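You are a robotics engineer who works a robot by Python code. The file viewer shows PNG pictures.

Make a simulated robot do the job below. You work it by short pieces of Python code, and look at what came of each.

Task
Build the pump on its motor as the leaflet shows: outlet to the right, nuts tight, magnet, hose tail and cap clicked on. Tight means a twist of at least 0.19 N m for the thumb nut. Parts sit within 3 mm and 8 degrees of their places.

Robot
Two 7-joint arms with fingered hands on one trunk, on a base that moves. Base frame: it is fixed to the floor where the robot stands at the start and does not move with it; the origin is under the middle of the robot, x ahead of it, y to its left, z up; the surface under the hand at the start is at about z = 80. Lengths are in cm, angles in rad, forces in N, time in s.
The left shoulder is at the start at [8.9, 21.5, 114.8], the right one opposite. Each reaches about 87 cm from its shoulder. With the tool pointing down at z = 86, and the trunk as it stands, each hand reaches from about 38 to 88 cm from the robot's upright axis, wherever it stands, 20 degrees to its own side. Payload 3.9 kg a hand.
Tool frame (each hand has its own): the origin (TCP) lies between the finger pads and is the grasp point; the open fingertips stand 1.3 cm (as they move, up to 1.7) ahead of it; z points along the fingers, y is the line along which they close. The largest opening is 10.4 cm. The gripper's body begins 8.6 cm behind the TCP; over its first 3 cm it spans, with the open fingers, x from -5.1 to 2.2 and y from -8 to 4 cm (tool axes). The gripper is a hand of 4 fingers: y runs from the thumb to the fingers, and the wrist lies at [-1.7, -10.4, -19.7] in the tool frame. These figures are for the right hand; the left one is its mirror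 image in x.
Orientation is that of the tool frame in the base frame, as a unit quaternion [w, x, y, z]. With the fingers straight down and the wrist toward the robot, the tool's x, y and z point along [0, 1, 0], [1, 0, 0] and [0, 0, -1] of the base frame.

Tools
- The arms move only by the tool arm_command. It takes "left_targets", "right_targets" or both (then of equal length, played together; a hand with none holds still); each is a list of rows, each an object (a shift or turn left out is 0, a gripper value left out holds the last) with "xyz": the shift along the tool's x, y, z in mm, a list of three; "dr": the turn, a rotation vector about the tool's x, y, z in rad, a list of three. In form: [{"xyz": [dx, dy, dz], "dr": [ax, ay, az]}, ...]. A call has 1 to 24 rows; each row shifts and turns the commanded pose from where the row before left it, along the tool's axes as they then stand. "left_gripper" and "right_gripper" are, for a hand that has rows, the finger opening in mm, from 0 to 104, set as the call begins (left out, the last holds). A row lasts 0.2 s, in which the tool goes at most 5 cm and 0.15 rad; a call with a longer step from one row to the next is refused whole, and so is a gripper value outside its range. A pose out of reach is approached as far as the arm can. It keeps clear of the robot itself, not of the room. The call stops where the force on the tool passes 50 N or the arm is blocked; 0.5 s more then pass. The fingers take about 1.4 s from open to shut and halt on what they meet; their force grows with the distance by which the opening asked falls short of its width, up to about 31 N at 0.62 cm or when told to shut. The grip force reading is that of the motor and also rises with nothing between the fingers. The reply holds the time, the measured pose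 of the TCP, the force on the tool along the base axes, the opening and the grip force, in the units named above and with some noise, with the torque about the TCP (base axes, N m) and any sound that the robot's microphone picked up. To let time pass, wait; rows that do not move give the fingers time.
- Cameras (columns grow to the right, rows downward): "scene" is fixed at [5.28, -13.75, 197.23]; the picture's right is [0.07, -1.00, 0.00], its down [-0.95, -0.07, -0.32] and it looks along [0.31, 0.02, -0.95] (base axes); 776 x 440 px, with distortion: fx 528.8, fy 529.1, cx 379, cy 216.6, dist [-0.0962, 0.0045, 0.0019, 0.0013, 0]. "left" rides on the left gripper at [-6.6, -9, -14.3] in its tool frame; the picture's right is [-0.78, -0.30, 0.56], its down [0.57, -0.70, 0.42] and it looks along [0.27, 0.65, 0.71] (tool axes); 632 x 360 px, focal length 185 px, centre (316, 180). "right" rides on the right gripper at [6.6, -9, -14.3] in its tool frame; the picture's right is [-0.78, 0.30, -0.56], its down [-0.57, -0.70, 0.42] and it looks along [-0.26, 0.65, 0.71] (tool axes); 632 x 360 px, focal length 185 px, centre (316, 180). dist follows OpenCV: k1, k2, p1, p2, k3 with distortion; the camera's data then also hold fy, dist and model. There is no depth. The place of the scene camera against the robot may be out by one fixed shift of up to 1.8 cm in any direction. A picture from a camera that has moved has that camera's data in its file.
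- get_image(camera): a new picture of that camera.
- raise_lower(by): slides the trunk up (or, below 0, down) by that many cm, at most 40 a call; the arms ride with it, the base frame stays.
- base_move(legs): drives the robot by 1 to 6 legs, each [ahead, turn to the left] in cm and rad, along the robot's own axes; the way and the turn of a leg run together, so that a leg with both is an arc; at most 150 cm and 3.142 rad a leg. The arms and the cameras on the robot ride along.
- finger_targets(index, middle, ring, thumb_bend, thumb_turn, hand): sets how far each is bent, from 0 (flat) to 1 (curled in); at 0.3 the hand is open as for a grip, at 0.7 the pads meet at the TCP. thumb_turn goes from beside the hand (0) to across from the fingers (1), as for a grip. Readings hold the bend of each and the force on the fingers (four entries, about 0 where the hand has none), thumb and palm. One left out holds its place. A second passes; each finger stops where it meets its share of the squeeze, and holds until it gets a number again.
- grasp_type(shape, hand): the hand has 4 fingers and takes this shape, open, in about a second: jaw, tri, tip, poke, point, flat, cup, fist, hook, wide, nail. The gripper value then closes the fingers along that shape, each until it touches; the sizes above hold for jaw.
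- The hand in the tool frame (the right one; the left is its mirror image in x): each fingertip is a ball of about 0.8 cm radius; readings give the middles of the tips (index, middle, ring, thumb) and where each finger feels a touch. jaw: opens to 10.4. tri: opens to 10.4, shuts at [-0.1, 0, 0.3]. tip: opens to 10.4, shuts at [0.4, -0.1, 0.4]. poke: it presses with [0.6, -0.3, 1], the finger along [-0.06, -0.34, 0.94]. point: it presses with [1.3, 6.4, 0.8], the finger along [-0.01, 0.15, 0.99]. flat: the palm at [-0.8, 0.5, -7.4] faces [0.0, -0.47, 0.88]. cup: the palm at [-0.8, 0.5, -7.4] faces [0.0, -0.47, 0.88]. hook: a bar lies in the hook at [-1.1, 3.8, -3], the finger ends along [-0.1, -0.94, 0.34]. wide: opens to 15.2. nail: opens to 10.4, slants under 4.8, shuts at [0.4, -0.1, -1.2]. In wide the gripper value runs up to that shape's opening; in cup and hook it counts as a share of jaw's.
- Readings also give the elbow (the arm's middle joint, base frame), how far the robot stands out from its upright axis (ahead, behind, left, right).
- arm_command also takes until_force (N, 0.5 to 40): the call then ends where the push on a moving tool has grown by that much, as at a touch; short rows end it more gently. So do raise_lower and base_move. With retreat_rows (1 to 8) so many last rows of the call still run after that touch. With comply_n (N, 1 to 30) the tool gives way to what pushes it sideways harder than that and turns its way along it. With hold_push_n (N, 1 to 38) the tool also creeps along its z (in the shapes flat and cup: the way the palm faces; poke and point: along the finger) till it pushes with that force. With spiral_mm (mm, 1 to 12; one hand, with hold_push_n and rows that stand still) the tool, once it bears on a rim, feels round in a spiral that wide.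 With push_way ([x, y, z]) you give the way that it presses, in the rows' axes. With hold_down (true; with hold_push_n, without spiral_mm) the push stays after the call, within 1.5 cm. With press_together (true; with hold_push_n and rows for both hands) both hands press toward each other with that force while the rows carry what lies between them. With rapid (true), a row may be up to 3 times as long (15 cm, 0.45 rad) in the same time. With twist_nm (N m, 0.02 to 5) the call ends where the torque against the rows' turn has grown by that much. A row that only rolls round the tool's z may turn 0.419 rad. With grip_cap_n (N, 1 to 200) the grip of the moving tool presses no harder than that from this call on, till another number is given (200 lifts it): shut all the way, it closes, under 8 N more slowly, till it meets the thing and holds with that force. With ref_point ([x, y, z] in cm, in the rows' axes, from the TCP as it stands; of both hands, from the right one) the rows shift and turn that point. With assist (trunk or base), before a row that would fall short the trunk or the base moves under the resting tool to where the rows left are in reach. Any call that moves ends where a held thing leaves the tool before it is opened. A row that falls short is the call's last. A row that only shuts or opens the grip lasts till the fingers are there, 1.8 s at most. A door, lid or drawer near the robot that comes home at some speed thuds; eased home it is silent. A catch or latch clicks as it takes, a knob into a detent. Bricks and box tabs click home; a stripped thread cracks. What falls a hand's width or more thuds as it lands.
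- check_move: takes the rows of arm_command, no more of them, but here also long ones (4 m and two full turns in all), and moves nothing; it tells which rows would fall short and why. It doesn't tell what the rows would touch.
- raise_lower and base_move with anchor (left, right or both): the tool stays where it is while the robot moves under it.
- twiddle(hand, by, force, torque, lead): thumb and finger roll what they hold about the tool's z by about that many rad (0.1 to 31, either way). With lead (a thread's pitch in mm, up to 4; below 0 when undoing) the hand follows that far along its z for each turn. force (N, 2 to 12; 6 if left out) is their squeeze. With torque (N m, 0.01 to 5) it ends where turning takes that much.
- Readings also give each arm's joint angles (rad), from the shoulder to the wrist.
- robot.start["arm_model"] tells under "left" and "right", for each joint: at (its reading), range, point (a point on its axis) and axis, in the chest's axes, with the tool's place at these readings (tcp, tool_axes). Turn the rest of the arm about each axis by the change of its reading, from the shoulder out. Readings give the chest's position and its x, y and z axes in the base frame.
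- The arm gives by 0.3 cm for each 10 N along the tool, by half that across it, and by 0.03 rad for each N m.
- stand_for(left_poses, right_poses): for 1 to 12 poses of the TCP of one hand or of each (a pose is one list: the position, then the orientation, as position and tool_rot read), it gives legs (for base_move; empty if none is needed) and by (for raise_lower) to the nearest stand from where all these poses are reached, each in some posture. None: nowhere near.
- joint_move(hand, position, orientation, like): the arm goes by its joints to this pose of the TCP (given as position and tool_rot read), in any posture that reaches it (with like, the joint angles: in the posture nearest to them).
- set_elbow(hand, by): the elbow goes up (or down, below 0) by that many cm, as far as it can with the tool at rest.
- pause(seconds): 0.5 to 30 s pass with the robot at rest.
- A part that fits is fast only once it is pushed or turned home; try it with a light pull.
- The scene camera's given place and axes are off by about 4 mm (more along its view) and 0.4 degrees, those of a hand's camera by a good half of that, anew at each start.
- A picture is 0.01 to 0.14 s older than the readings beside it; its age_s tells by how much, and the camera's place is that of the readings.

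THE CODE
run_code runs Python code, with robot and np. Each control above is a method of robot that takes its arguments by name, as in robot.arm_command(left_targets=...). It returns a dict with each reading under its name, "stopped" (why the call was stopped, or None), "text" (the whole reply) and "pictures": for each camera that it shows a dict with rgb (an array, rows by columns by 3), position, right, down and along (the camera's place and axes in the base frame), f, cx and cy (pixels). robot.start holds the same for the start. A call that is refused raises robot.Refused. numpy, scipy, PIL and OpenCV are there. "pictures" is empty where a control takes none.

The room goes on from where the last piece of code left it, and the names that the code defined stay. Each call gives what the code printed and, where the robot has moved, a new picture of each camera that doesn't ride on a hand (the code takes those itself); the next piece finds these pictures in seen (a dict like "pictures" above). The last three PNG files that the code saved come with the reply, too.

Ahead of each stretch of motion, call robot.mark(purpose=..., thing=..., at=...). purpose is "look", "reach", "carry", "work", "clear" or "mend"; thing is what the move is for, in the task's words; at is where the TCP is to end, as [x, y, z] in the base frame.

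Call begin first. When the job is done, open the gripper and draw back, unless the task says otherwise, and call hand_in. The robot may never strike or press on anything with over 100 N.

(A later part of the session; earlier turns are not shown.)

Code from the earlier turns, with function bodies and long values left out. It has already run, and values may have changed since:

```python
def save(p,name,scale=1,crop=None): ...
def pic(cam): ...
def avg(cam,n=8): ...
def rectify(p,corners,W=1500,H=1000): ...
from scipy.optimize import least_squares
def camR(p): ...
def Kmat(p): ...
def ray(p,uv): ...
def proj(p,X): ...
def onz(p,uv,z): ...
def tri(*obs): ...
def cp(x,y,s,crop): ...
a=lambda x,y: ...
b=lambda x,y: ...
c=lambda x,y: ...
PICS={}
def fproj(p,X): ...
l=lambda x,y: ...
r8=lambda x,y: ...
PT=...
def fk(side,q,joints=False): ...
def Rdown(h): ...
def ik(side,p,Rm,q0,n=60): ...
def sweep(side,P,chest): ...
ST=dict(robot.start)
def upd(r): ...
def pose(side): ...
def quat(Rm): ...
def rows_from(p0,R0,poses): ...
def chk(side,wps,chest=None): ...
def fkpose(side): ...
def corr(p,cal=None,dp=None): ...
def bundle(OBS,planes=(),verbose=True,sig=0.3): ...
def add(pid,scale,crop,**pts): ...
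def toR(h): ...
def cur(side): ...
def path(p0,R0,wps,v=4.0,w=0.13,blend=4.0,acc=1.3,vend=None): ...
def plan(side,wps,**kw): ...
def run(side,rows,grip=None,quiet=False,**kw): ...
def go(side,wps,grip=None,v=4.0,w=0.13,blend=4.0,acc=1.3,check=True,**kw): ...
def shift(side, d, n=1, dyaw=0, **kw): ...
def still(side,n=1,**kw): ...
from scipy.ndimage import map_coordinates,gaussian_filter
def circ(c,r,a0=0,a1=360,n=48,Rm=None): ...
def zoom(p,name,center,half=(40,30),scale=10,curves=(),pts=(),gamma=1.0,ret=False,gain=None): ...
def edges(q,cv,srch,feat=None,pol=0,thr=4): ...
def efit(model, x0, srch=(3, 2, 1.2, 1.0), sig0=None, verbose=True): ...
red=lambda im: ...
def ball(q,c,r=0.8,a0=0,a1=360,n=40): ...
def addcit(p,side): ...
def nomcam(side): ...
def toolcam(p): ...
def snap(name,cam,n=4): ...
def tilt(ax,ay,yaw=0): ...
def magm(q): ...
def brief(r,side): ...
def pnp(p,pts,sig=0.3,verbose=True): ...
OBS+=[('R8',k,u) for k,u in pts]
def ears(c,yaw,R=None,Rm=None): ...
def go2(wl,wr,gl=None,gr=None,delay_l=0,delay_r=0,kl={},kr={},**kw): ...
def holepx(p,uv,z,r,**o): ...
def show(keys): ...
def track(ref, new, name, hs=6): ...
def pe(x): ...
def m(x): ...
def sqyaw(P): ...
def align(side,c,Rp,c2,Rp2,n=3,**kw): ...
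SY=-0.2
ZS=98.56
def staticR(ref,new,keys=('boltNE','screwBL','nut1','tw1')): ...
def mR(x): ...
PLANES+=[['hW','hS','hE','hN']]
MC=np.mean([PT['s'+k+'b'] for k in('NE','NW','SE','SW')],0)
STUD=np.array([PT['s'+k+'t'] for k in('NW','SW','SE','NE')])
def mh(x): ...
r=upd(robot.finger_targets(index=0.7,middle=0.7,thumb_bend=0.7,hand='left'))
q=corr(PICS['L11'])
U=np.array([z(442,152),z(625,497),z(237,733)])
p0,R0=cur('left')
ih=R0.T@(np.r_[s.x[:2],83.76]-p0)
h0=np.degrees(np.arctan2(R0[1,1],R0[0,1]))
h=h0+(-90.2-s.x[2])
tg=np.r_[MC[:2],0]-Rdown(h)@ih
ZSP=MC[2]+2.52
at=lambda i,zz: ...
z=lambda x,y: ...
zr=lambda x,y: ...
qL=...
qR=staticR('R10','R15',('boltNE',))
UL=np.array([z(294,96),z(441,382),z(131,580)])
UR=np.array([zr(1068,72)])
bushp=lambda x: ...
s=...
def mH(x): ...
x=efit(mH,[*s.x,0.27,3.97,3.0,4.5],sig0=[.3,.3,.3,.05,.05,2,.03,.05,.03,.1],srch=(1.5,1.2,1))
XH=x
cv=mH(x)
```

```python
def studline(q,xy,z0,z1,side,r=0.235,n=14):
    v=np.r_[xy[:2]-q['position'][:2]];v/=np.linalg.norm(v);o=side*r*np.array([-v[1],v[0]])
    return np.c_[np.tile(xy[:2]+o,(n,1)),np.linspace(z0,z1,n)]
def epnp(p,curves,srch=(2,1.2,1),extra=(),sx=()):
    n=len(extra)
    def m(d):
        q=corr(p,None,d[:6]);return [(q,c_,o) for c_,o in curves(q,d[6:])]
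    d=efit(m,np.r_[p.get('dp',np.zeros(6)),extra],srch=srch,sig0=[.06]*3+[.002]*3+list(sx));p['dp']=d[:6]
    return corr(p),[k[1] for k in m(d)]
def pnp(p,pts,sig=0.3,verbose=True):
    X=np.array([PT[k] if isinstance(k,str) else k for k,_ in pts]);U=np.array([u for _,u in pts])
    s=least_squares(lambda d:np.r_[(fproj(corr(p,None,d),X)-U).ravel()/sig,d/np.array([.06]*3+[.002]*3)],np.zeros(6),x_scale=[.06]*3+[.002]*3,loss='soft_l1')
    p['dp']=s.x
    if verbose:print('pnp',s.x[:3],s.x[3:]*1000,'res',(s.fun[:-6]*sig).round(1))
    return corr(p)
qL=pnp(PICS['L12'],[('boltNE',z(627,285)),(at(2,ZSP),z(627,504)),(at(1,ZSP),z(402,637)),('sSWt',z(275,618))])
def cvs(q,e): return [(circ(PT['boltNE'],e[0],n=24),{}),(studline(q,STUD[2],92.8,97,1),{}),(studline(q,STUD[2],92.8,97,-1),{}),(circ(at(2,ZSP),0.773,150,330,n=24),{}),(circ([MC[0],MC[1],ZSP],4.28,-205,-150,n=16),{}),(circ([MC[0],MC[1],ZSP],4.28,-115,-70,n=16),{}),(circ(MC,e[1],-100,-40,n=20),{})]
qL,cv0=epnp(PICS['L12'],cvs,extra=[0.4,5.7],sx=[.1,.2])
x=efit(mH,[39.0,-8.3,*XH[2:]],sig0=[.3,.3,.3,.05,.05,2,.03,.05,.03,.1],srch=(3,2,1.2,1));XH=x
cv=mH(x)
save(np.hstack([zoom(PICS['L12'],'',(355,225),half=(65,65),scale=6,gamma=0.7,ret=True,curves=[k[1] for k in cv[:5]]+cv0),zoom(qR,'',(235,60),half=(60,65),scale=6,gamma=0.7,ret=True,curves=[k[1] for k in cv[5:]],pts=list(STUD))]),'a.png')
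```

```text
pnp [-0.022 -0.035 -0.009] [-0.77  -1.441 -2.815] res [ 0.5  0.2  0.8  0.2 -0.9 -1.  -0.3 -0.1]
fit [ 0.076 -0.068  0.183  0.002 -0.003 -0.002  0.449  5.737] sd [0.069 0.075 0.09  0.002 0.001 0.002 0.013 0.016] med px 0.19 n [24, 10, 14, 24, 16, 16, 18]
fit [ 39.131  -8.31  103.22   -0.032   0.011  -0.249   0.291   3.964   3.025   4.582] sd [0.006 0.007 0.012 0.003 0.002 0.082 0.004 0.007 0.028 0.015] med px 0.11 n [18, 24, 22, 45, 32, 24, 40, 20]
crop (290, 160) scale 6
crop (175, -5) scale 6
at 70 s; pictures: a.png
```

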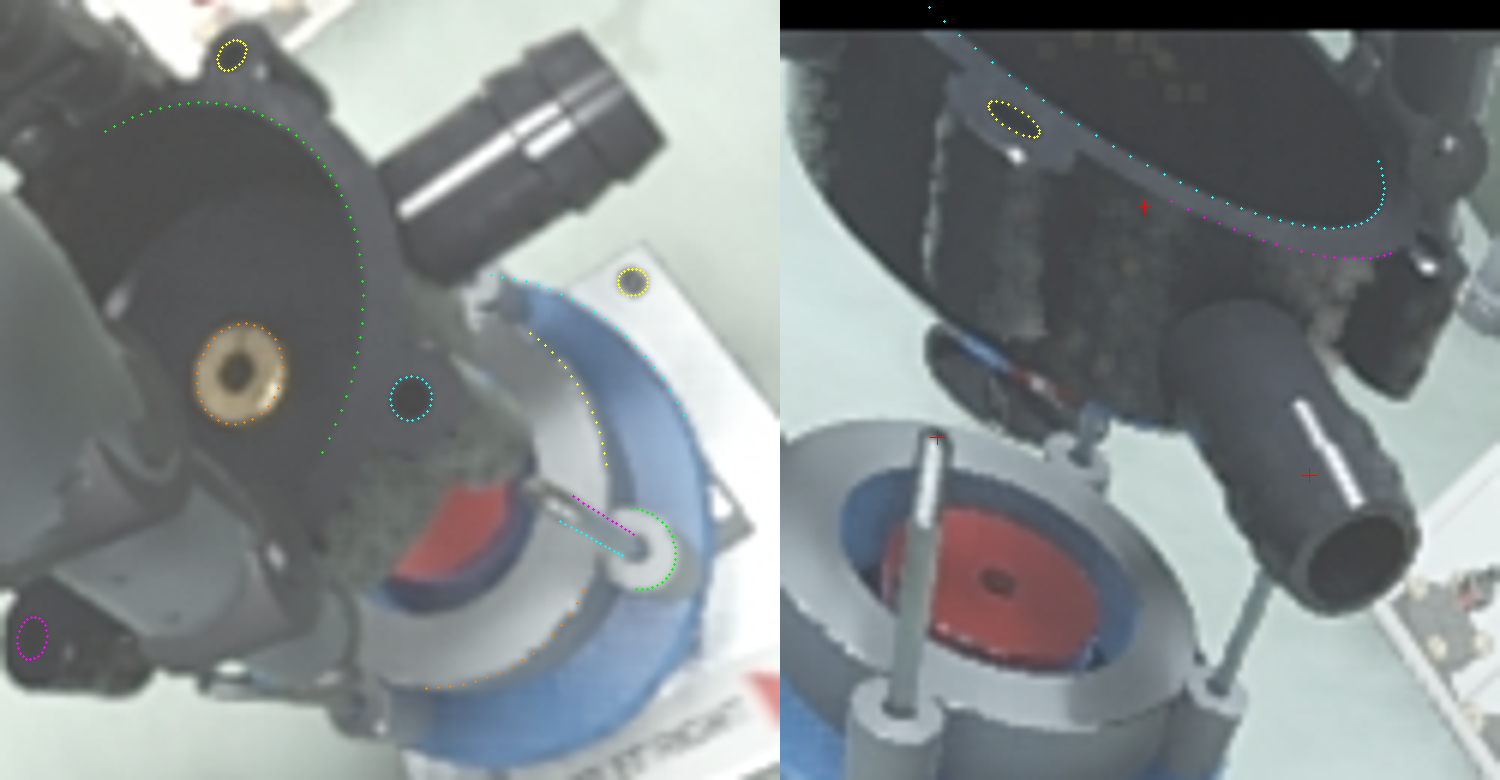

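```python
align('left',XH[:3],tilt(*XH[3:6]),[MC[0],MC[1],ZS+0.25+3.85],tilt(0,0,SY),n=3)
snap('L13','left');snap('R16','right')
def patch(A,B,u,d0=(0,0),hs=6):
    g=np.mgrid[-hs:hs+1,-hs:hs+1].astype(float);a=map_coordinates(A,[g[0]+u[1],g[1]+u[0]],order=1);a=(a-a.mean())/(a.std()+1e-6)
    d=np.array(d0,float);gy,gx=np.gradient(a)
    J=np.c_[gx.ravel(),gy.ravel()]
    for it in range(15):
        b_=map_coordinates(B,[g[0]+u[1]+d[1],g[1]+u[0]+d[0]],order=1);b_=(b_-b_.mean())/(b_.std()+1e-6);e=(a-b_).ravel()
        d+=np.clip(np.linalg.lstsq(J,e,rcond=None)[0],-0.7,0.7)
    return d,np.sqrt(np.mean(e**2))
def static(ref,new,X,verbose=True):
    q0=corr(PICS[ref]);A=gaussian_filter(PICS[ref]['rgb'].astype(float).mean(2),0.7);B=gaussian_filter(PICS[new]['rgb'].astype(float).mean(2),0.7)
    X=np.array([PT[k] if isinstance(k,str) else k for k in X]);U=fproj(q0,X);T=[patch(A,B,u) for u in U];ok=np.array([t[1]<0.2 and 7<u[0]<624 and 7<u[1]<352 for t,u in zip(T,U)]);D=np.array([t[0] for t in T])
    d0=PICS[ref].get('dp',np.zeros(6))
    s=least_squares(lambda d:np.r_[(fproj(corr(PICS[ref],None,d0+d),X[ok])-(U+D)[ok]).ravel()/0.1,d/np.array([.04]*3+[.001]*3)],np.zeros(6),x_scale=[.06]*3+[.002]*3,loss='soft_l1')
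    if verbose:print('static n',ok.sum(),s.x[:3],s.x[3:]*1000)
    q=corr(PICS[ref],None,d0+s.x);q['rgb']=PICS[new]['rgb'];q['_c']=1;return q
RK=['boltNE','boltSE','boltSW','screwBL','nut1','nut2','tw1','pin','gscrewNE','gNE','gSE','gSW','leafBL','leafTR',[82.8,23.9,82],[70,-8,92],[73,-15,97]]
qR=static('R10','R16',RK)
def joint(p,part,x0,sig,curves,extra=(),sx=(),srch=(2,1.2,1)):
    n=len(x0)
    def mm(x):
        global qL
        qL=corr(p,None,x[n:n+6]);return part(x[:n])+[(qL,c_,o) for c_,o in curves(qL,x[n+6:])]
    x=efit(mm,np.r_[x0,p.get('dp',np.zeros(6)),extra],sig0=list(sig)+[.06]*3+[.002]*3+list(sx),srch=srch);p['dp']=x[n:n+6]
    return x[:n],mm(x)
qL,_=epnp(PICS['L13'],cvs,extra=[0.45,5.737],sx=[.01,.01])
x,cv=joint(PICS['L13'],mH,[MC[0],MC[1],ZS+4.1,0,0,SY,*XH[6:]],[.3,.3,.3,.05,.05,2,.01,.02,.03,.03],cvs,[0.45,5.737],[.01,.01]);XH2=x
Rm=tilt(x[3],x[4]);print('ear bottoms - studs',(pe(x)-Rm[:,2]*2.2-STUD))
save(np.hstack([zoom(PICS['L13'],'',(355,225),half=(65,65),scale=6,gamma=0.7,ret=True,curves=[k[1] for k in cv[:5]+cv[8:]]),zoom(qR,'',(235,60),half=(60,65),scale=6,gamma=0.7,ret=True,curves=[k[1] for k in cv[5:8]],pts=list(STUD))]),'a.png')
```

```text
[left] t=70.9 p=[ 38.15  -8.41 102.51] h=-0.5 zax=[0.009 0.031] F=[0.5, -0.7, 0.2] M=[0.01, 0.05, -0.02] w=8.41 gf=12.9 ff=[8.7, 5.1, 0.0, 0.0, 13.8, 0.0]
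   touch [[-1.07, 4.48, -0.24], [1.0, 4.54, 0.58], None, [-0.13, -3.88, -0.25]]
   >> left joints allow a turn about the tool's z of: [1.047, -5.585]
static n 10 [-0.011 -0.045  0.044] [ 0.446  0.607 -0.152]
fit [-0.033 -0.186  0.058  0.    -0.001 -0.011  0.457  5.753] sd [0.05  0.073 0.11  0.002 0.001 0.003 0.013 0.018] med px 0.11 n [24, 13, 14, 24, 15, 13, 18]
fit [ 38.759  -8.221 102.647   0.012  -0.009  -0.52    0.291   3.969   3.053   4.578  -0.047  -0.176   0.091   0.001  -0.001  -0.01    0.457   5.748] sd [0.012 0.019 0.02  0.003 0.002 0.1   0.003 0.006 0.026 0.012 0.028 0.019 0.029 0.001 0.001 0.002 0.012 0.014] med px 0.1 n [19, 24, 24, 45, 32, 24, 43, 19, 24, 13, 14, 24, 15, 13, 18]
ear bottoms - studs [[0.106 0.062 1.967]
 [0.082 0.098 1.9  ]
 [0.035 0.122 1.829]
 [0.065 0.099 1.895]]
crop (290, 160) scale 6
crop (175, -5) scale 6
at 71 s; pictures: scene, a.png
```

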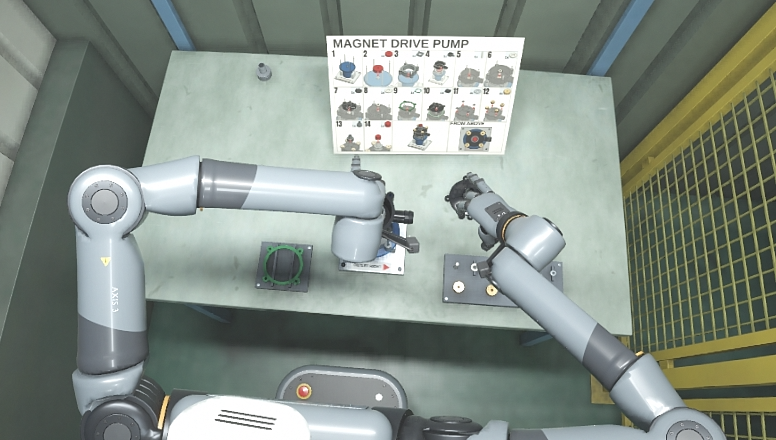

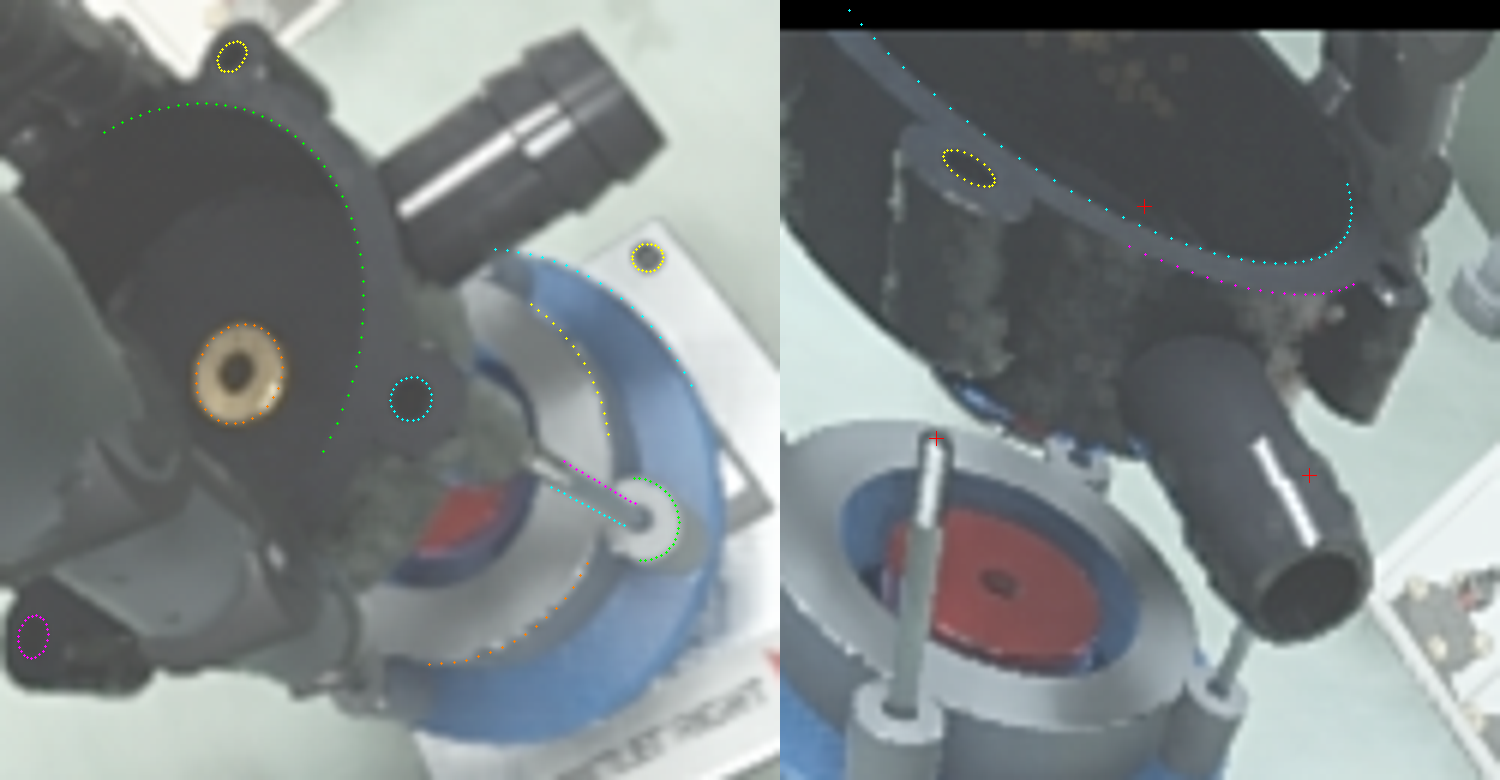

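```python
shift('left',[-0.05,-0.07,-0.1],n=1)
r=shift('left',[0,0,-1.45],n=5,until_force=4)
snap('L14','left');snap('R17','right')
qR=static('R10','R17',RK)
save(np.hstack([zoom(PICS['L14'],'',(360,230),half=(60,60),scale=6,gamma=0.7,ret=True,pts=[PT['boltNE'],at(2,ZSP),at(1,ZSP),STUD[1]]),zoom(qR,'',(225,65),half=(65,60),scale=6,gamma=0.7,ret=True,pts=list(STUD))]),'a.png')
```

```text
[left] t=71.4 p=[ 38.04  -8.62 102.48] h=-0.5 zax=[0.009 0.03 ] F=[-0.4, 0.2, -0.9] M=[0.0, -0.01, -0.01] w=8.41 gf=14.0 ff=[8.5, 5.2, 0.0, 0.0, 13.8, 0.1]
   touch [[-1.08, 4.55, -0.35], [1.0, 4.62, 0.68], None, [0.0, -3.86, -0.28]]
   >> left joints allow a turn about the tool's z of: [1.047, -5.585]
[left] t=72.9 p=[ 38.23  -8.54 101.05] h=-0.5 zax=[0.01 0.03] F=[0.5, 0.5, -0.8] M=[0.0, -0.01, -0.01] w=8.41 gf=14.2 ff=[8.7, 5.0, 0.0, 0.1, 13.9, 0.1]
   touch [[-1.13, 4.51, -0.29], [1.0, 4.61, 0.63], None, [-0.2, -3.93, -0.27]]
   >> left joints allow a turn about the tool's z of: [1.047, -5.585]
static n 9 [-0.024 -0.028  0.044] [ 0.101  0.455 -0.233]
crop (300, 170) scale 6
crop (160, 5) scale 6
at 73 s; pictures: scene, a.png
```

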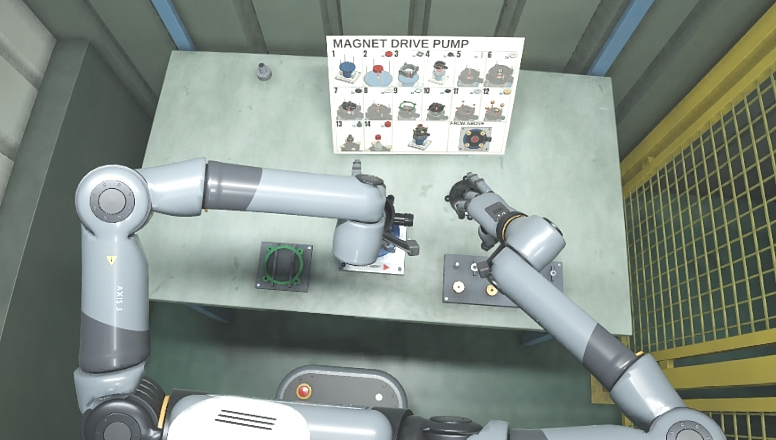

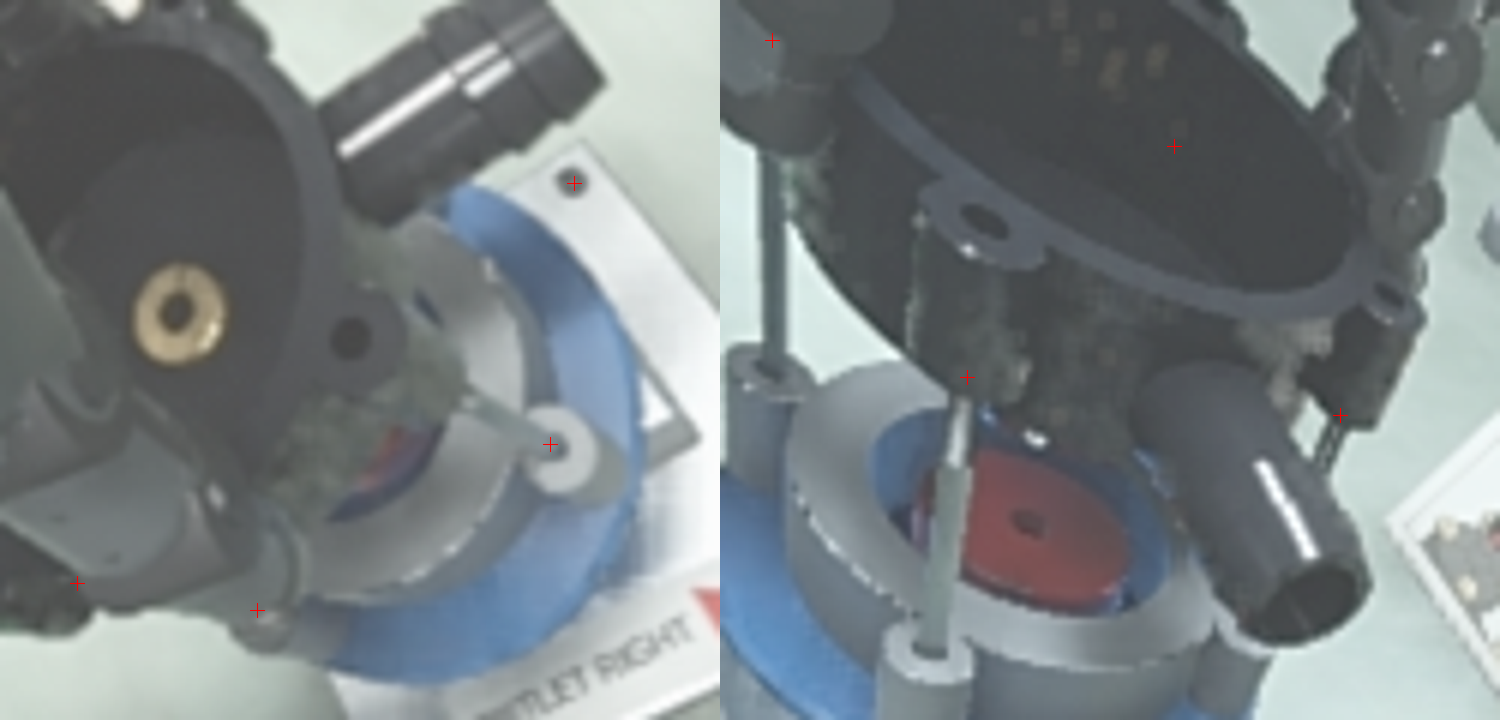

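```python
qL=corr(PICS['L14'])
print(tri((qL,cp(560,449,6,(300,170))),(qR,cp(930-720,653,6,(160,5)))),at(2,ZSP))
print('ear hole',tri((qL,cp(350,339,6,(300,170))),(qR,cp(985-720,220,6,(160,5)))))
zoom(qR,'a.png',(205,110),half=(55,35),scale=10,gamma=0.8,curves=[circ(at(2,ZSP),0.773),circ([MC[0],MC[1],ZSP],4.28,n=100),circ([MC[0],MC[1],ZSP],2.864,n=100)])
```

```text
(array([ 35.145, -11.851,  92.349]), array([0.043, 0.043])) [ 35.262 -11.736  92.329]
ear hole (array([ 35.253, -11.607, 101.008]), array([0.038, 0.038]))
a.png crop (150, 75) scale 10
at 73 s; pictures: a.png
```

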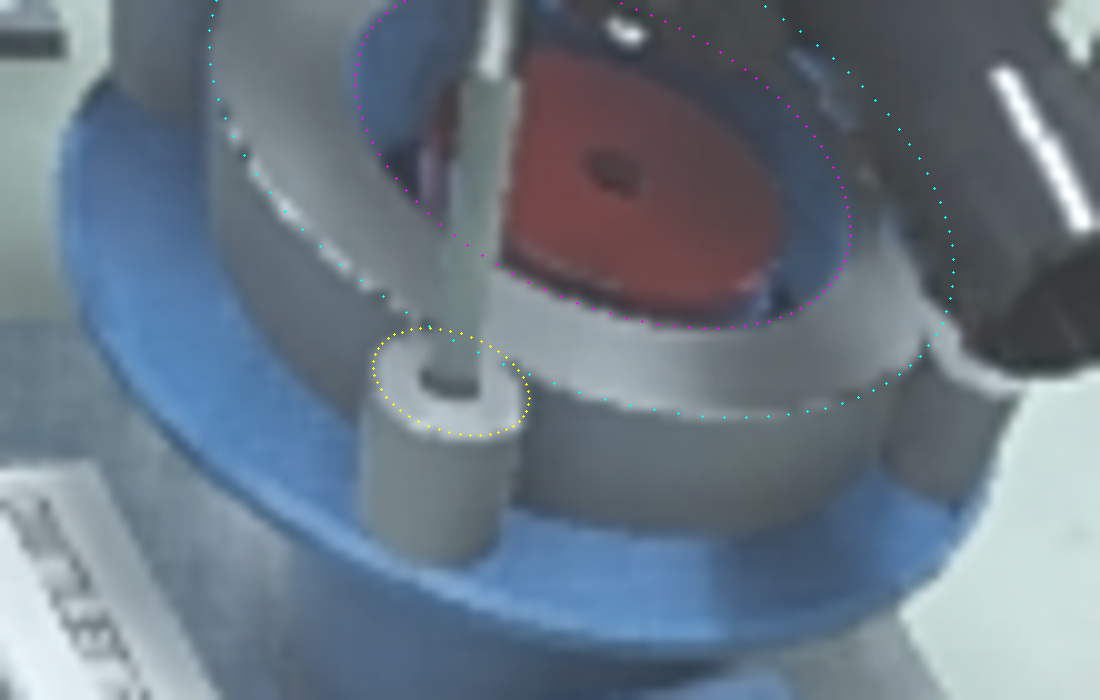

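```python
def cvs2(q,e): return [(circ(PT['boltNE'],e[0],n=24),{}),(studline(q,STUD[2],92.8,95.5,1),{}),(studline(q,STUD[2],92.8,95.5,-1),{}),(circ(MC,e[1],-100,-45,n=20),{}),(circ(MC-[0,0,e[2]],e[1],-200,-140,n=20),{})]
def mH2(x):
    Rm=tilt(x[3],x[4]);E=pe(x);o={'thr':1.5}
    return mH(x)+[(qR,circ(E[3],x[6],Rm=Rm,n=24),o),(qR,circ(E[2],0.75,150,320,Rm=Rm,n=24),o)]
x,cv=joint(PICS['L14'],mH2,[MC[0],MC[1],101.1,0,0,SY,*XH2[6:]],[.3,.3,.3,.05,.05,2,.01,.02,.03,.03],cvs2,[0.45,5.74,0.3],[.01,.02,.3]);XH3=x
Rm=tilt(x[3],x[4]);print('ear bottoms - studs',(pe(x)-Rm[:,2]*2.1-STUD))
sl=[studline(qR,STUD[i],93,98,s_) for i in(1,2) for s_ in(1,-1)]
save(np.hstack([zoom(PICS['L14'],'',(355,225),half=(60,65),scale=6,gamma=0.7,ret=True,curves=[k[1] for k in cv[:5]+cv[10:]]),zoom(qR,'',(225,65),half=(65,65),scale=6,gamma=0.7,ret=True,curves=[k[1] for k in cv[5:10]]+sl)]),'a.png')
```

```text
fit [ 38.716  -8.272 101.145   0.014  -0.01   -0.358   0.29    3.971   3.069   4.58    0.054  -0.135   0.01    0.002  -0.001  -0.008   0.459   5.749   0.734] sd [0.017 0.021 0.02  0.003 0.002 0.106 0.003 0.005 0.021 0.011 0.032 0.026 0.031 0.001 0.001 0.002 0.015 0.012 0.118] med px 0.11 n [23, 24, 23, 43, 32, 24, 46, 18, 24, 23, 24, 10, 13, 15, 18]
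ear bottoms - studs [[0.054 0.025 0.576]
 [0.029 0.042 0.505]
 [0.003 0.065 0.416]
 [0.032 0.062 0.486]]
crop (295, 160) scale 6
crop (160, 0) scale 6
at 73 s; pictures: a.png
```

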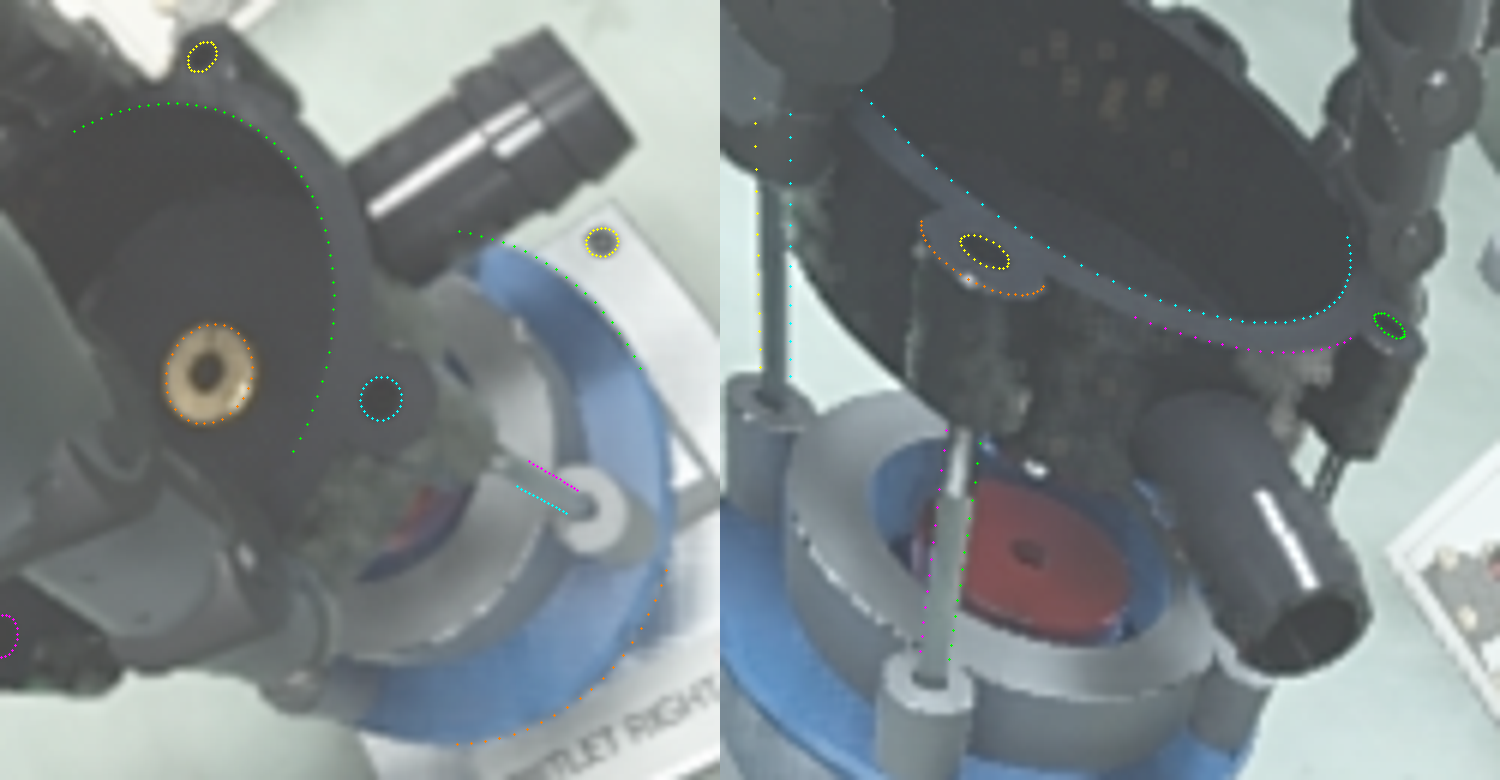

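```python
p0,R0=cur('left');c=XH3[:3];D=tilt(-0.008,0.006)@tilt(0,0,0.1)
p1=np.array([c[0]-0.015,c[1]-0.03,c[2]-0.2])+D@(p0-c)
ps=[(p1,D@R0)]+[(p1-[0,0,d],D@R0) for d in [0.25,0.5,0.8,1.2,1.7,2.2,2.7,3.2,3.7,4.1,4.4,4.7,5.0,5.3]]
r=run('left',rows_from(p0,R0,ps),until_force=6)
snap('R18','right');qR=static('R10','R18',RK)
zoom(qR,'a.png',(220,85),half=(65,60),scale=6,gamma=0.7,curves=[circ([MC[0],MC[1],96.2],3.97,n=80)])
```

```text
[left] t=76.5 p=[38.14 -8.54 96.33] h=-0.4 zax=[0.006 0.025] F=[0.5, -0.8, 2.6] M=[0.0, -0.02, 0.02] w=8.41 gf=14.5 ff=[8.9, 5.4, 0.1, 0.0, 14.1, 0.0]
   touch [[-1.08, 4.53, -0.33], [1.04, 4.71, 0.62], None, [-0.24, -3.97, -0.26]]
   >> left joints allow a turn about the tool's z of: [1.047, -5.061] | stopped in row 15 (left hand): the force on the tool changed by as much as was asked; the commanded pose now lies on the row's line, as far along as the tool got
static n 11 [-0.038 -0.023  0.045] [ 0.098  0.499 -0.284]
a.png crop (155, 25) scale 6
at 76 s; pictures: scene, a.png
```

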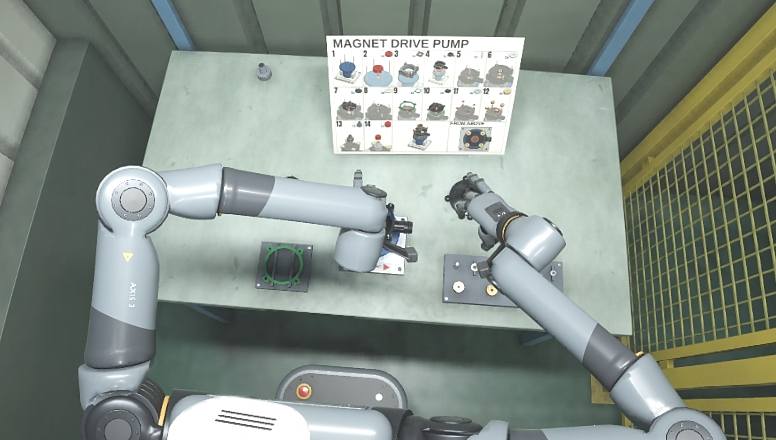

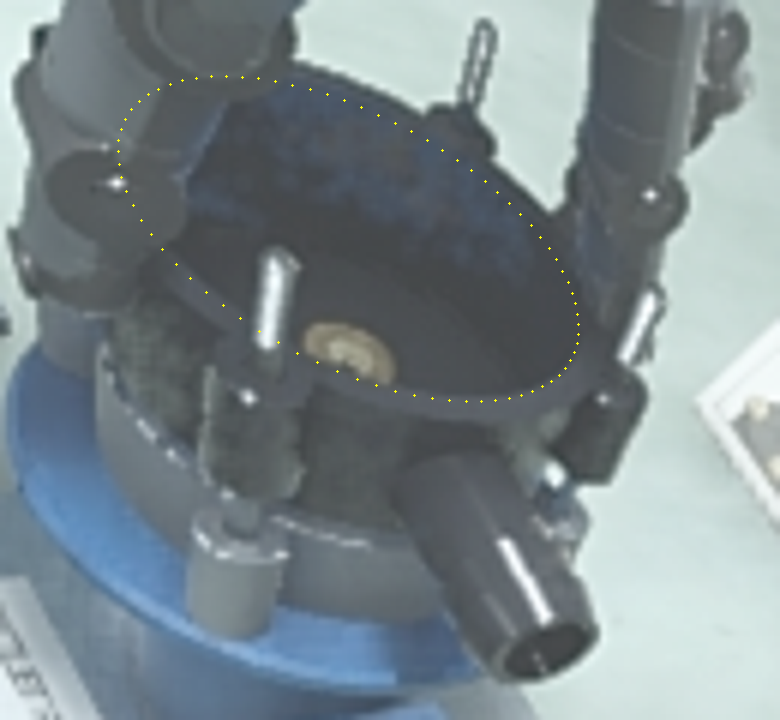

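```python
robot.mark(purpose='clear',thing='pump housing',at=[40,12,103])
r=upd(robot.finger_targets(index=0.28,middle=0.28,thumb_bend=0.27,hand='left'));brief(r,'left')
robot.mark(purpose='reach',thing='shaft',at=[34.5,-27.2,84.3])
r=upd(robot.grasp_type(shape='tip',hand='right'));print(ST['right_fingertips'],ST['right_bend'])
pl=cur('left')[0];pin=PT['pin'];tg=np.r_[pin[:2],0]-Rdown(90)@np.array([0.4,-0.1,0])
wl=[(pl[0],pl[1],104,0),(39,11,104,-30)]
wr=[(tg[0],tg[1],93,90),(tg[0],tg[1],88.5,90)]
go2(wl,wr,gr=25,kl=dict(blend=2.5))
print(ST['right_fingertips'],ST['right_bend'])
snap('L15','left');snap('R19','right');snap('S9','scene')
save(PICS['L15'],'a.png',2);save(PICS['R19'],'b.png',4,(150,130,400,360))
```

```text
[left] t=77.6 p=[38.15 -8.59 96.25] h=-0.5 zax=[0.004 0.025] F=[0.07, 0.27, 0.4] M=[-0.01, 0.03, 0.0] w=10.9 gf=0.0 ff=[0.0, 0.1, 0.0, 0.1, 0.1, 0.0]
[[1.21, 5.78, 0.28], [-1.15, -0.29, -4.09], [-3.03, -0.69, -4.98], [-0.04, -5.99, 0.11]] [0.31, 0.9, 0.93, 0.35, 0.98]
[left] t=81.6 p=[ 38.87  11.05 103.97] h=-29.7 zax=[0.002 0.001] F=[-0.6, 0.3, 0.6] M=[0.01, 0.0, -0.03] w=10.98 gf=0.0 ff=[0.1, 0.0, 0.1, 0.0, 0.1, 0.0]
   >> left joints allow a turn about the tool's z of: [0.175, -5.934] | right joints allow a turn about the tool's z of: [0.698, -2.618]
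[right] t=81.6 p=[ 34.49 -27.11  88.54] h=90.1 zax=[-0.001 -0.001] F=[-0.7, 0.0, 0.4] M=[0.03, 0.01, 0.01] w=2.62 gf=0.1 ff=[0.0, 0.0, 0.0, 0.0, 0.0, 0.1]
   >> left joints allow a turn about the tool's z of: [0.175, -5.934] | right joints allow a turn about the tool's z of: [0.698, -2.618]
[[0.94, 2.02, 0.36], [-1.09, -0.45, -4.61], [-3.02, -0.69, -5.43], [0.02, -2.18, 0.33]] [0.61, 0.93, 0.95, 0.6, 1.0]
at 82 s; pictures: scene, a.png, b.png
```

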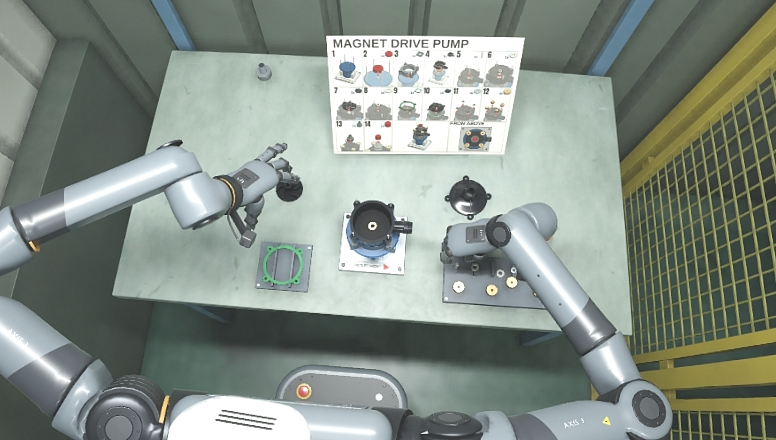

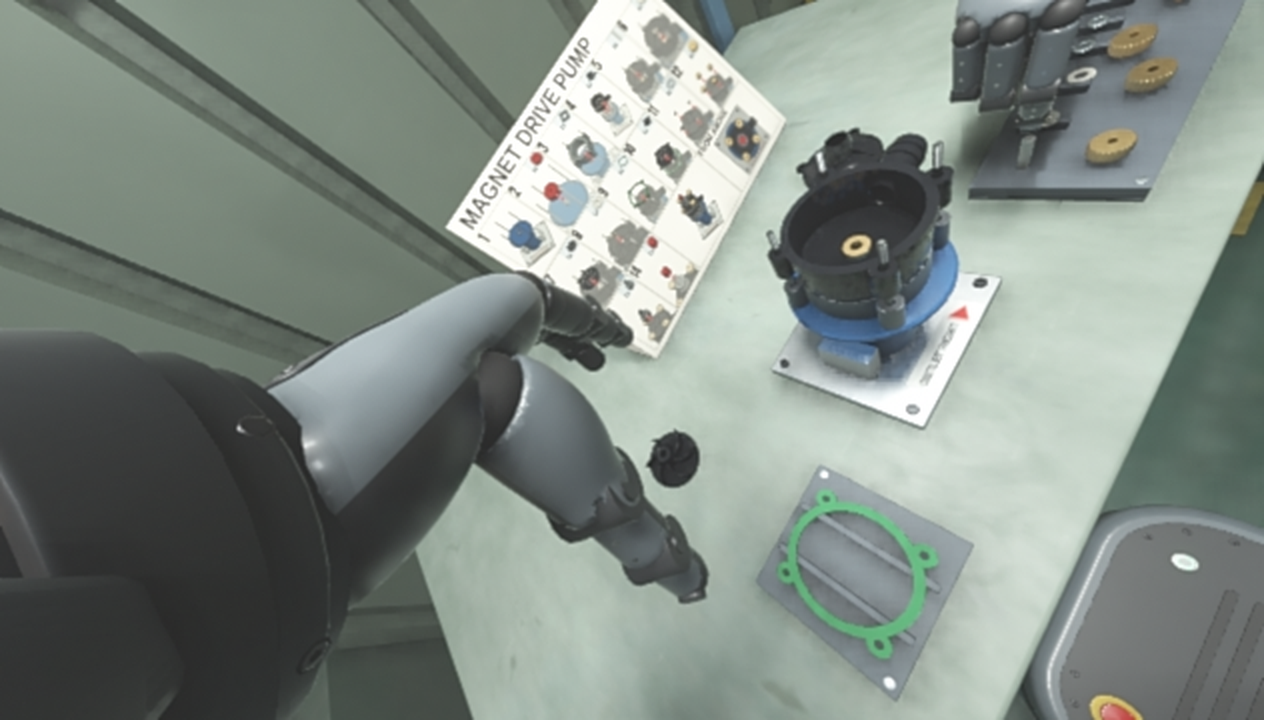

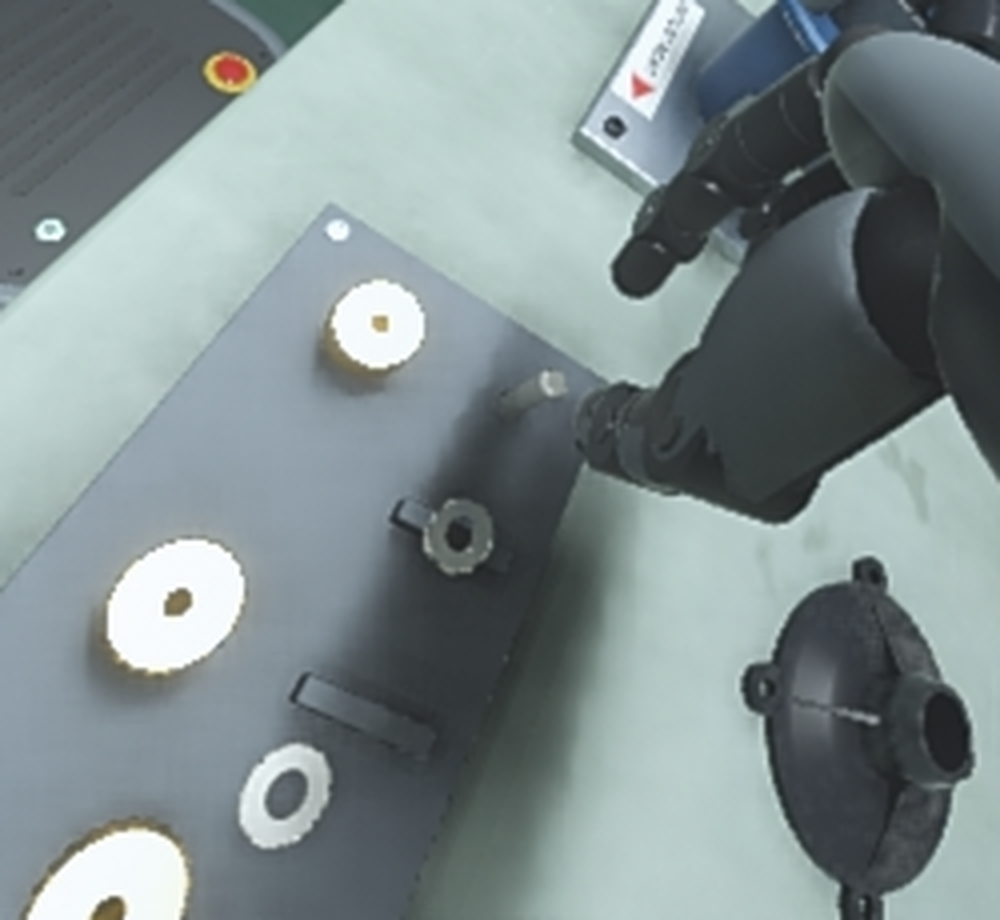

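```python
def addh(pid,k,z=None,r=0.3,uv=None,**o):
    p=PICS[pid]
    if uv is None: uv=fproj(corr(p),PT[k])[0]
    z=PT[k][2] if z is None else z
    u,rr=holepx(p,tuple(uv),z,r,**o);OBS[:]=[o_ for o_ in OBS if not(o_[0]==pid and o_[1]==k)];OBS.append((pid,k,u));print(k,np.round(np.array(u)-uv,1),round(rr,2),end='; ')
for k,r_ in(('boltSW',.43),('boltSE',.43),('boltNW',.43),('gNE',.27),('gNW',.27),('gSE',.27),('gSW',.27),('gscrewNE',.33),('gscrewSW',.33),('screwBL',.33)): addh('L15',k,r=r_)
print()
for k,r_ in(('screwBL',.33),('nut1',.24),('nut2',.24),('tw1',.42),('tw2',.42),('boltSE',.43),('earS',.27),('earW',.27)): addh('R19',k,r=r_)
addh('L15','bush2',93.2,0.9,(428,122.3));addh('S9','bush2',93.2,0.9,(372.6,226))
add('R19',4,(150,130),pin=(552,383))
bundle(OBS,PLANES);show(('bush','pin','tw','nut','w','screw','ear'))
MC=np.mean([PT['s'+k+'b'] for k in('NE','NW','SE','SW')],0);STUD=np.array([PT['s'+k+'t'] for k in('NW','SW','SE','NE')]);print(MC,STUD.mean(0),sqyaw(STUD))
q=corr(PICS['R19']);ql=corr(PICS['L15']);pin=PT['pin']
save(np.hstack([zoom(PICS['R19'],'',(283,228),half=(20,20),scale=16,gamma=0.8,ret=True,curves=[circ(pin,0.31,n=20),circ([pin[0],pin[1],81.2],0.31,n=20)]),zoom(PICS['L15'],'',(515,70),half=(20,20),scale=16,gamma=0.8,ret=True,curves=[circ(pin,0.31,n=20),circ([pin[0],pin[1],81.2],0.31,n=20)])]),'a.png')
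```

```text
boltSW [-0.8 -0.6] 0.46; boltSE [-0.9 -0.4] 0.48; boltNW [-0.5 -0.5] 0.47; gNE [-0.6 -0.9] 0.26; gNW [-0.5 -1.1] 0.27; gSE [-0.7 -1. ] 0.27; gSW [-0.7 -1.3] 0.28; gscrewNE [-0.6 -0.7] 0.33; gscrewSW [-0.8 -1. ] 0.33; screwBL [-1.7  0.5] 0.43; 
screwBL [-0.4 -1.1] 0.32; nut1 [-0.9 -0.6] 0.23; nut2 [-0.6 -1.6] 0.25; tw1 [-0.9 -1.4] 0.42; tw2 [-0.9 -1.5] 0.43; boltSE [-0.8 -0.3] 0.53; earS [ 0.3 -0.6] 0.23; earW [-0.4 -0.4] 0.28; bush2 [-0.3 -0. ] 0.91; bush2 [-0.7 -0.6] 0.91; scene [-1.042 -0.286 -0.853] [-7.027  4.341 -2.271] sd [0.24  0.267 0.221] [2.21  1.933 1.248]
left [0.112 0.134 0.033] [-0.692 -1.702 -0.942] sd [0.129 0.105 0.151] [1.771 2.124 1.664]
right [ 0.105  0.258 -0.277] [-1.138 -3.148  0.911] sd [0.121 0.107 0.153] [1.608 1.46  1.457]
L0:0.08 L10:0.03 L15:0.08 L2:0.15 L5:0.09 R0:0.15 R1:0.21 R10:0.20[sSEt [ 0.2 -0.9]] R19:0.18 R7:0.16 R8:0.28 S0:0.18[leafBL [ 0.8 -0.6]] S2:0.11 S3:0.20 S6:0.10 S9:0.02
earE [ 52.37 -34.87  80.26]; earN [ 56.62 -29.34  80.26]; earS [ 46.83 -30.59  80.26]; earW [ 51.08 -25.09  80.25]; nut1 [ 29.3  -27.92  82.99]; nut2 [ 29.1  -35.27  83.  ]; nut3 [ 31.15 -39.7   82.99]; nut4 [ 29.52 -45.72  82.99]; pin [ 34.12 -27.29  84.13]; screwBL [ 26.83 -25.45  81.25]; screwTR [ 36.32 -51.05  81.25]; tw1 [ 34.09 -31.48  82.56]; tw2 [ 33.36 -37.41  81.64]; w1 [ 34.07 -40.25  82.28]; w2 [ 34.07 -43.29  82.29]; w3 [ 33.01 -46.25  82.29]; w4 [ 34.04 -49.27  82.29]; bush [49.23 29.23 80.67]; bush2 [38.7  -8.26 93.43]
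[38.688 -8.315 89.802] [38.688 -8.315 98.536] -0.2385280768139424
crop (263, 208) scale 16
crop (495, 50) scale 16
at 82 s; pictures: a.png
```

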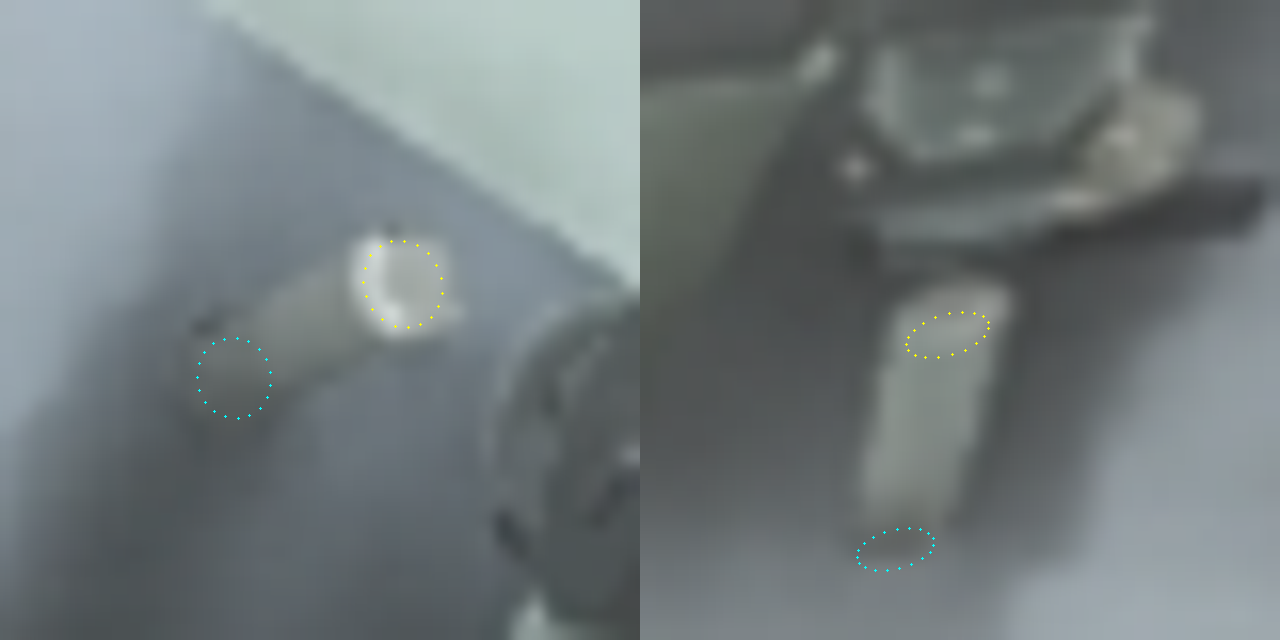

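```python
add('L15',16,(495,50),pin=(952-640,308))
bundle(OBS,PLANES,verbose=False);show(('pin','bush2'))
q=corr(PICS['R19']);ql=corr(PICS['L15']);pin=PT['pin']
def mp(x):
    c=x[:3];return [(q,circ(c,x[3],n=24),{}),(ql,circ(c,x[3],200,340,n=12),{})]+[(qq,studline(qq,c,81.8,83.8,s_,r=x[3]),{'thr':2}) for qq in(q,ql) for s_ in(1,-1)]
x=efit(mp,[*pin,0.37],sig0=[.1,.1,.2,.1],srch=(1.5,1));PIN=x
def camtcp(side,p):
    q=corr(p,np.zeros(6));t,Rm=nomcam(side);Rt=np.array([q['right'],q['down'],q['along']]).T@Rm;return q['position']-Rt@t,Rt
print(cur('right')[0],camtcp('right',PICS['R19'])[0])
```

```text
pin [ 34.09 -27.33  84.29]; bush2 [38.7  -8.26 93.4 ]
fit [ 34.105 -27.319  84.308   0.404] sd [0.007 0.012 0.017 0.007] med px 0.12 n [23, 12, 11, 11, 14, 14]
[ 34.494 -27.114  88.541] [ 34.501 -27.144  88.574]
at 82 s; pictures: none, as the robot has not moved
```

```python
def close(side,cap,n=6,**kw):
    r=still(side,1,grip=0,grip_cap_n=cap,quiet=True,**kw)
    for i in range(n):
        if ST[side+'_finger_force']>0.75*cap:break
        r=still(side,2,quiet=True)
    brief(r,side);print('   tips',ST[side+'_fingertips']);return r
shift('right',[34.49-34.5,-27.29+27.13,84.0-88.55],n=4,grip=20)
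snap('R20','right')
close('right',10)
snap('R21','right');snap('L16','left')
save(np.hstack([zoom(PICS[k],'',(308,216),half=(30,30),scale=8,gamma=0.7,ret=True) for k in('R20','R21')]+[zoom(PICS['L16'],'',(515,70),half=(20,20),scale=12,gamma=0.7,ret=True)]),'a.png')
```

```text
[right] t=82.8 p=[ 34.51 -27.34  84.07] h=90.1 zax=[ 0. -0.] F=[0.2, 0.2, -0.2] M=[0.03, 0.02, 0.02] w=1.9 gf=0.1 ff=[0.0, 0.0, 0.0, 0.0, 0.0, 0.0]
   >> right joints allow a turn about the tool's z of: [3.316, -2.618]
[right] t=84.3 p=[ 34.49 -27.32  84.07] h=90.1 zax=[ 0. -0.] F=[-0.12, 0.18, 0.14] M=[-0.01, -0.03, 0.0] w=0.42 gf=9.9 ff=[8.5, 0.0, 0.0, 0.0, 8.0, 0.1]
   touch [[0.59, 0.32, 0.4], None, None, [0.08, -0.37, 0.14]]
   >> right joints allow a turn about the tool's z of: [3.316, -2.618]
   tips [[0.71, 0.64, 0.44], [-1.05, -0.33, -5.09], [-3.1, -0.69, -5.92], [-0.27, -0.86, 0.18]]
crop (278, 186) scale 8
crop (278, 186) scale 8
crop (495, 50) scale 12
at 84 s; pictures: scene, a.png
```

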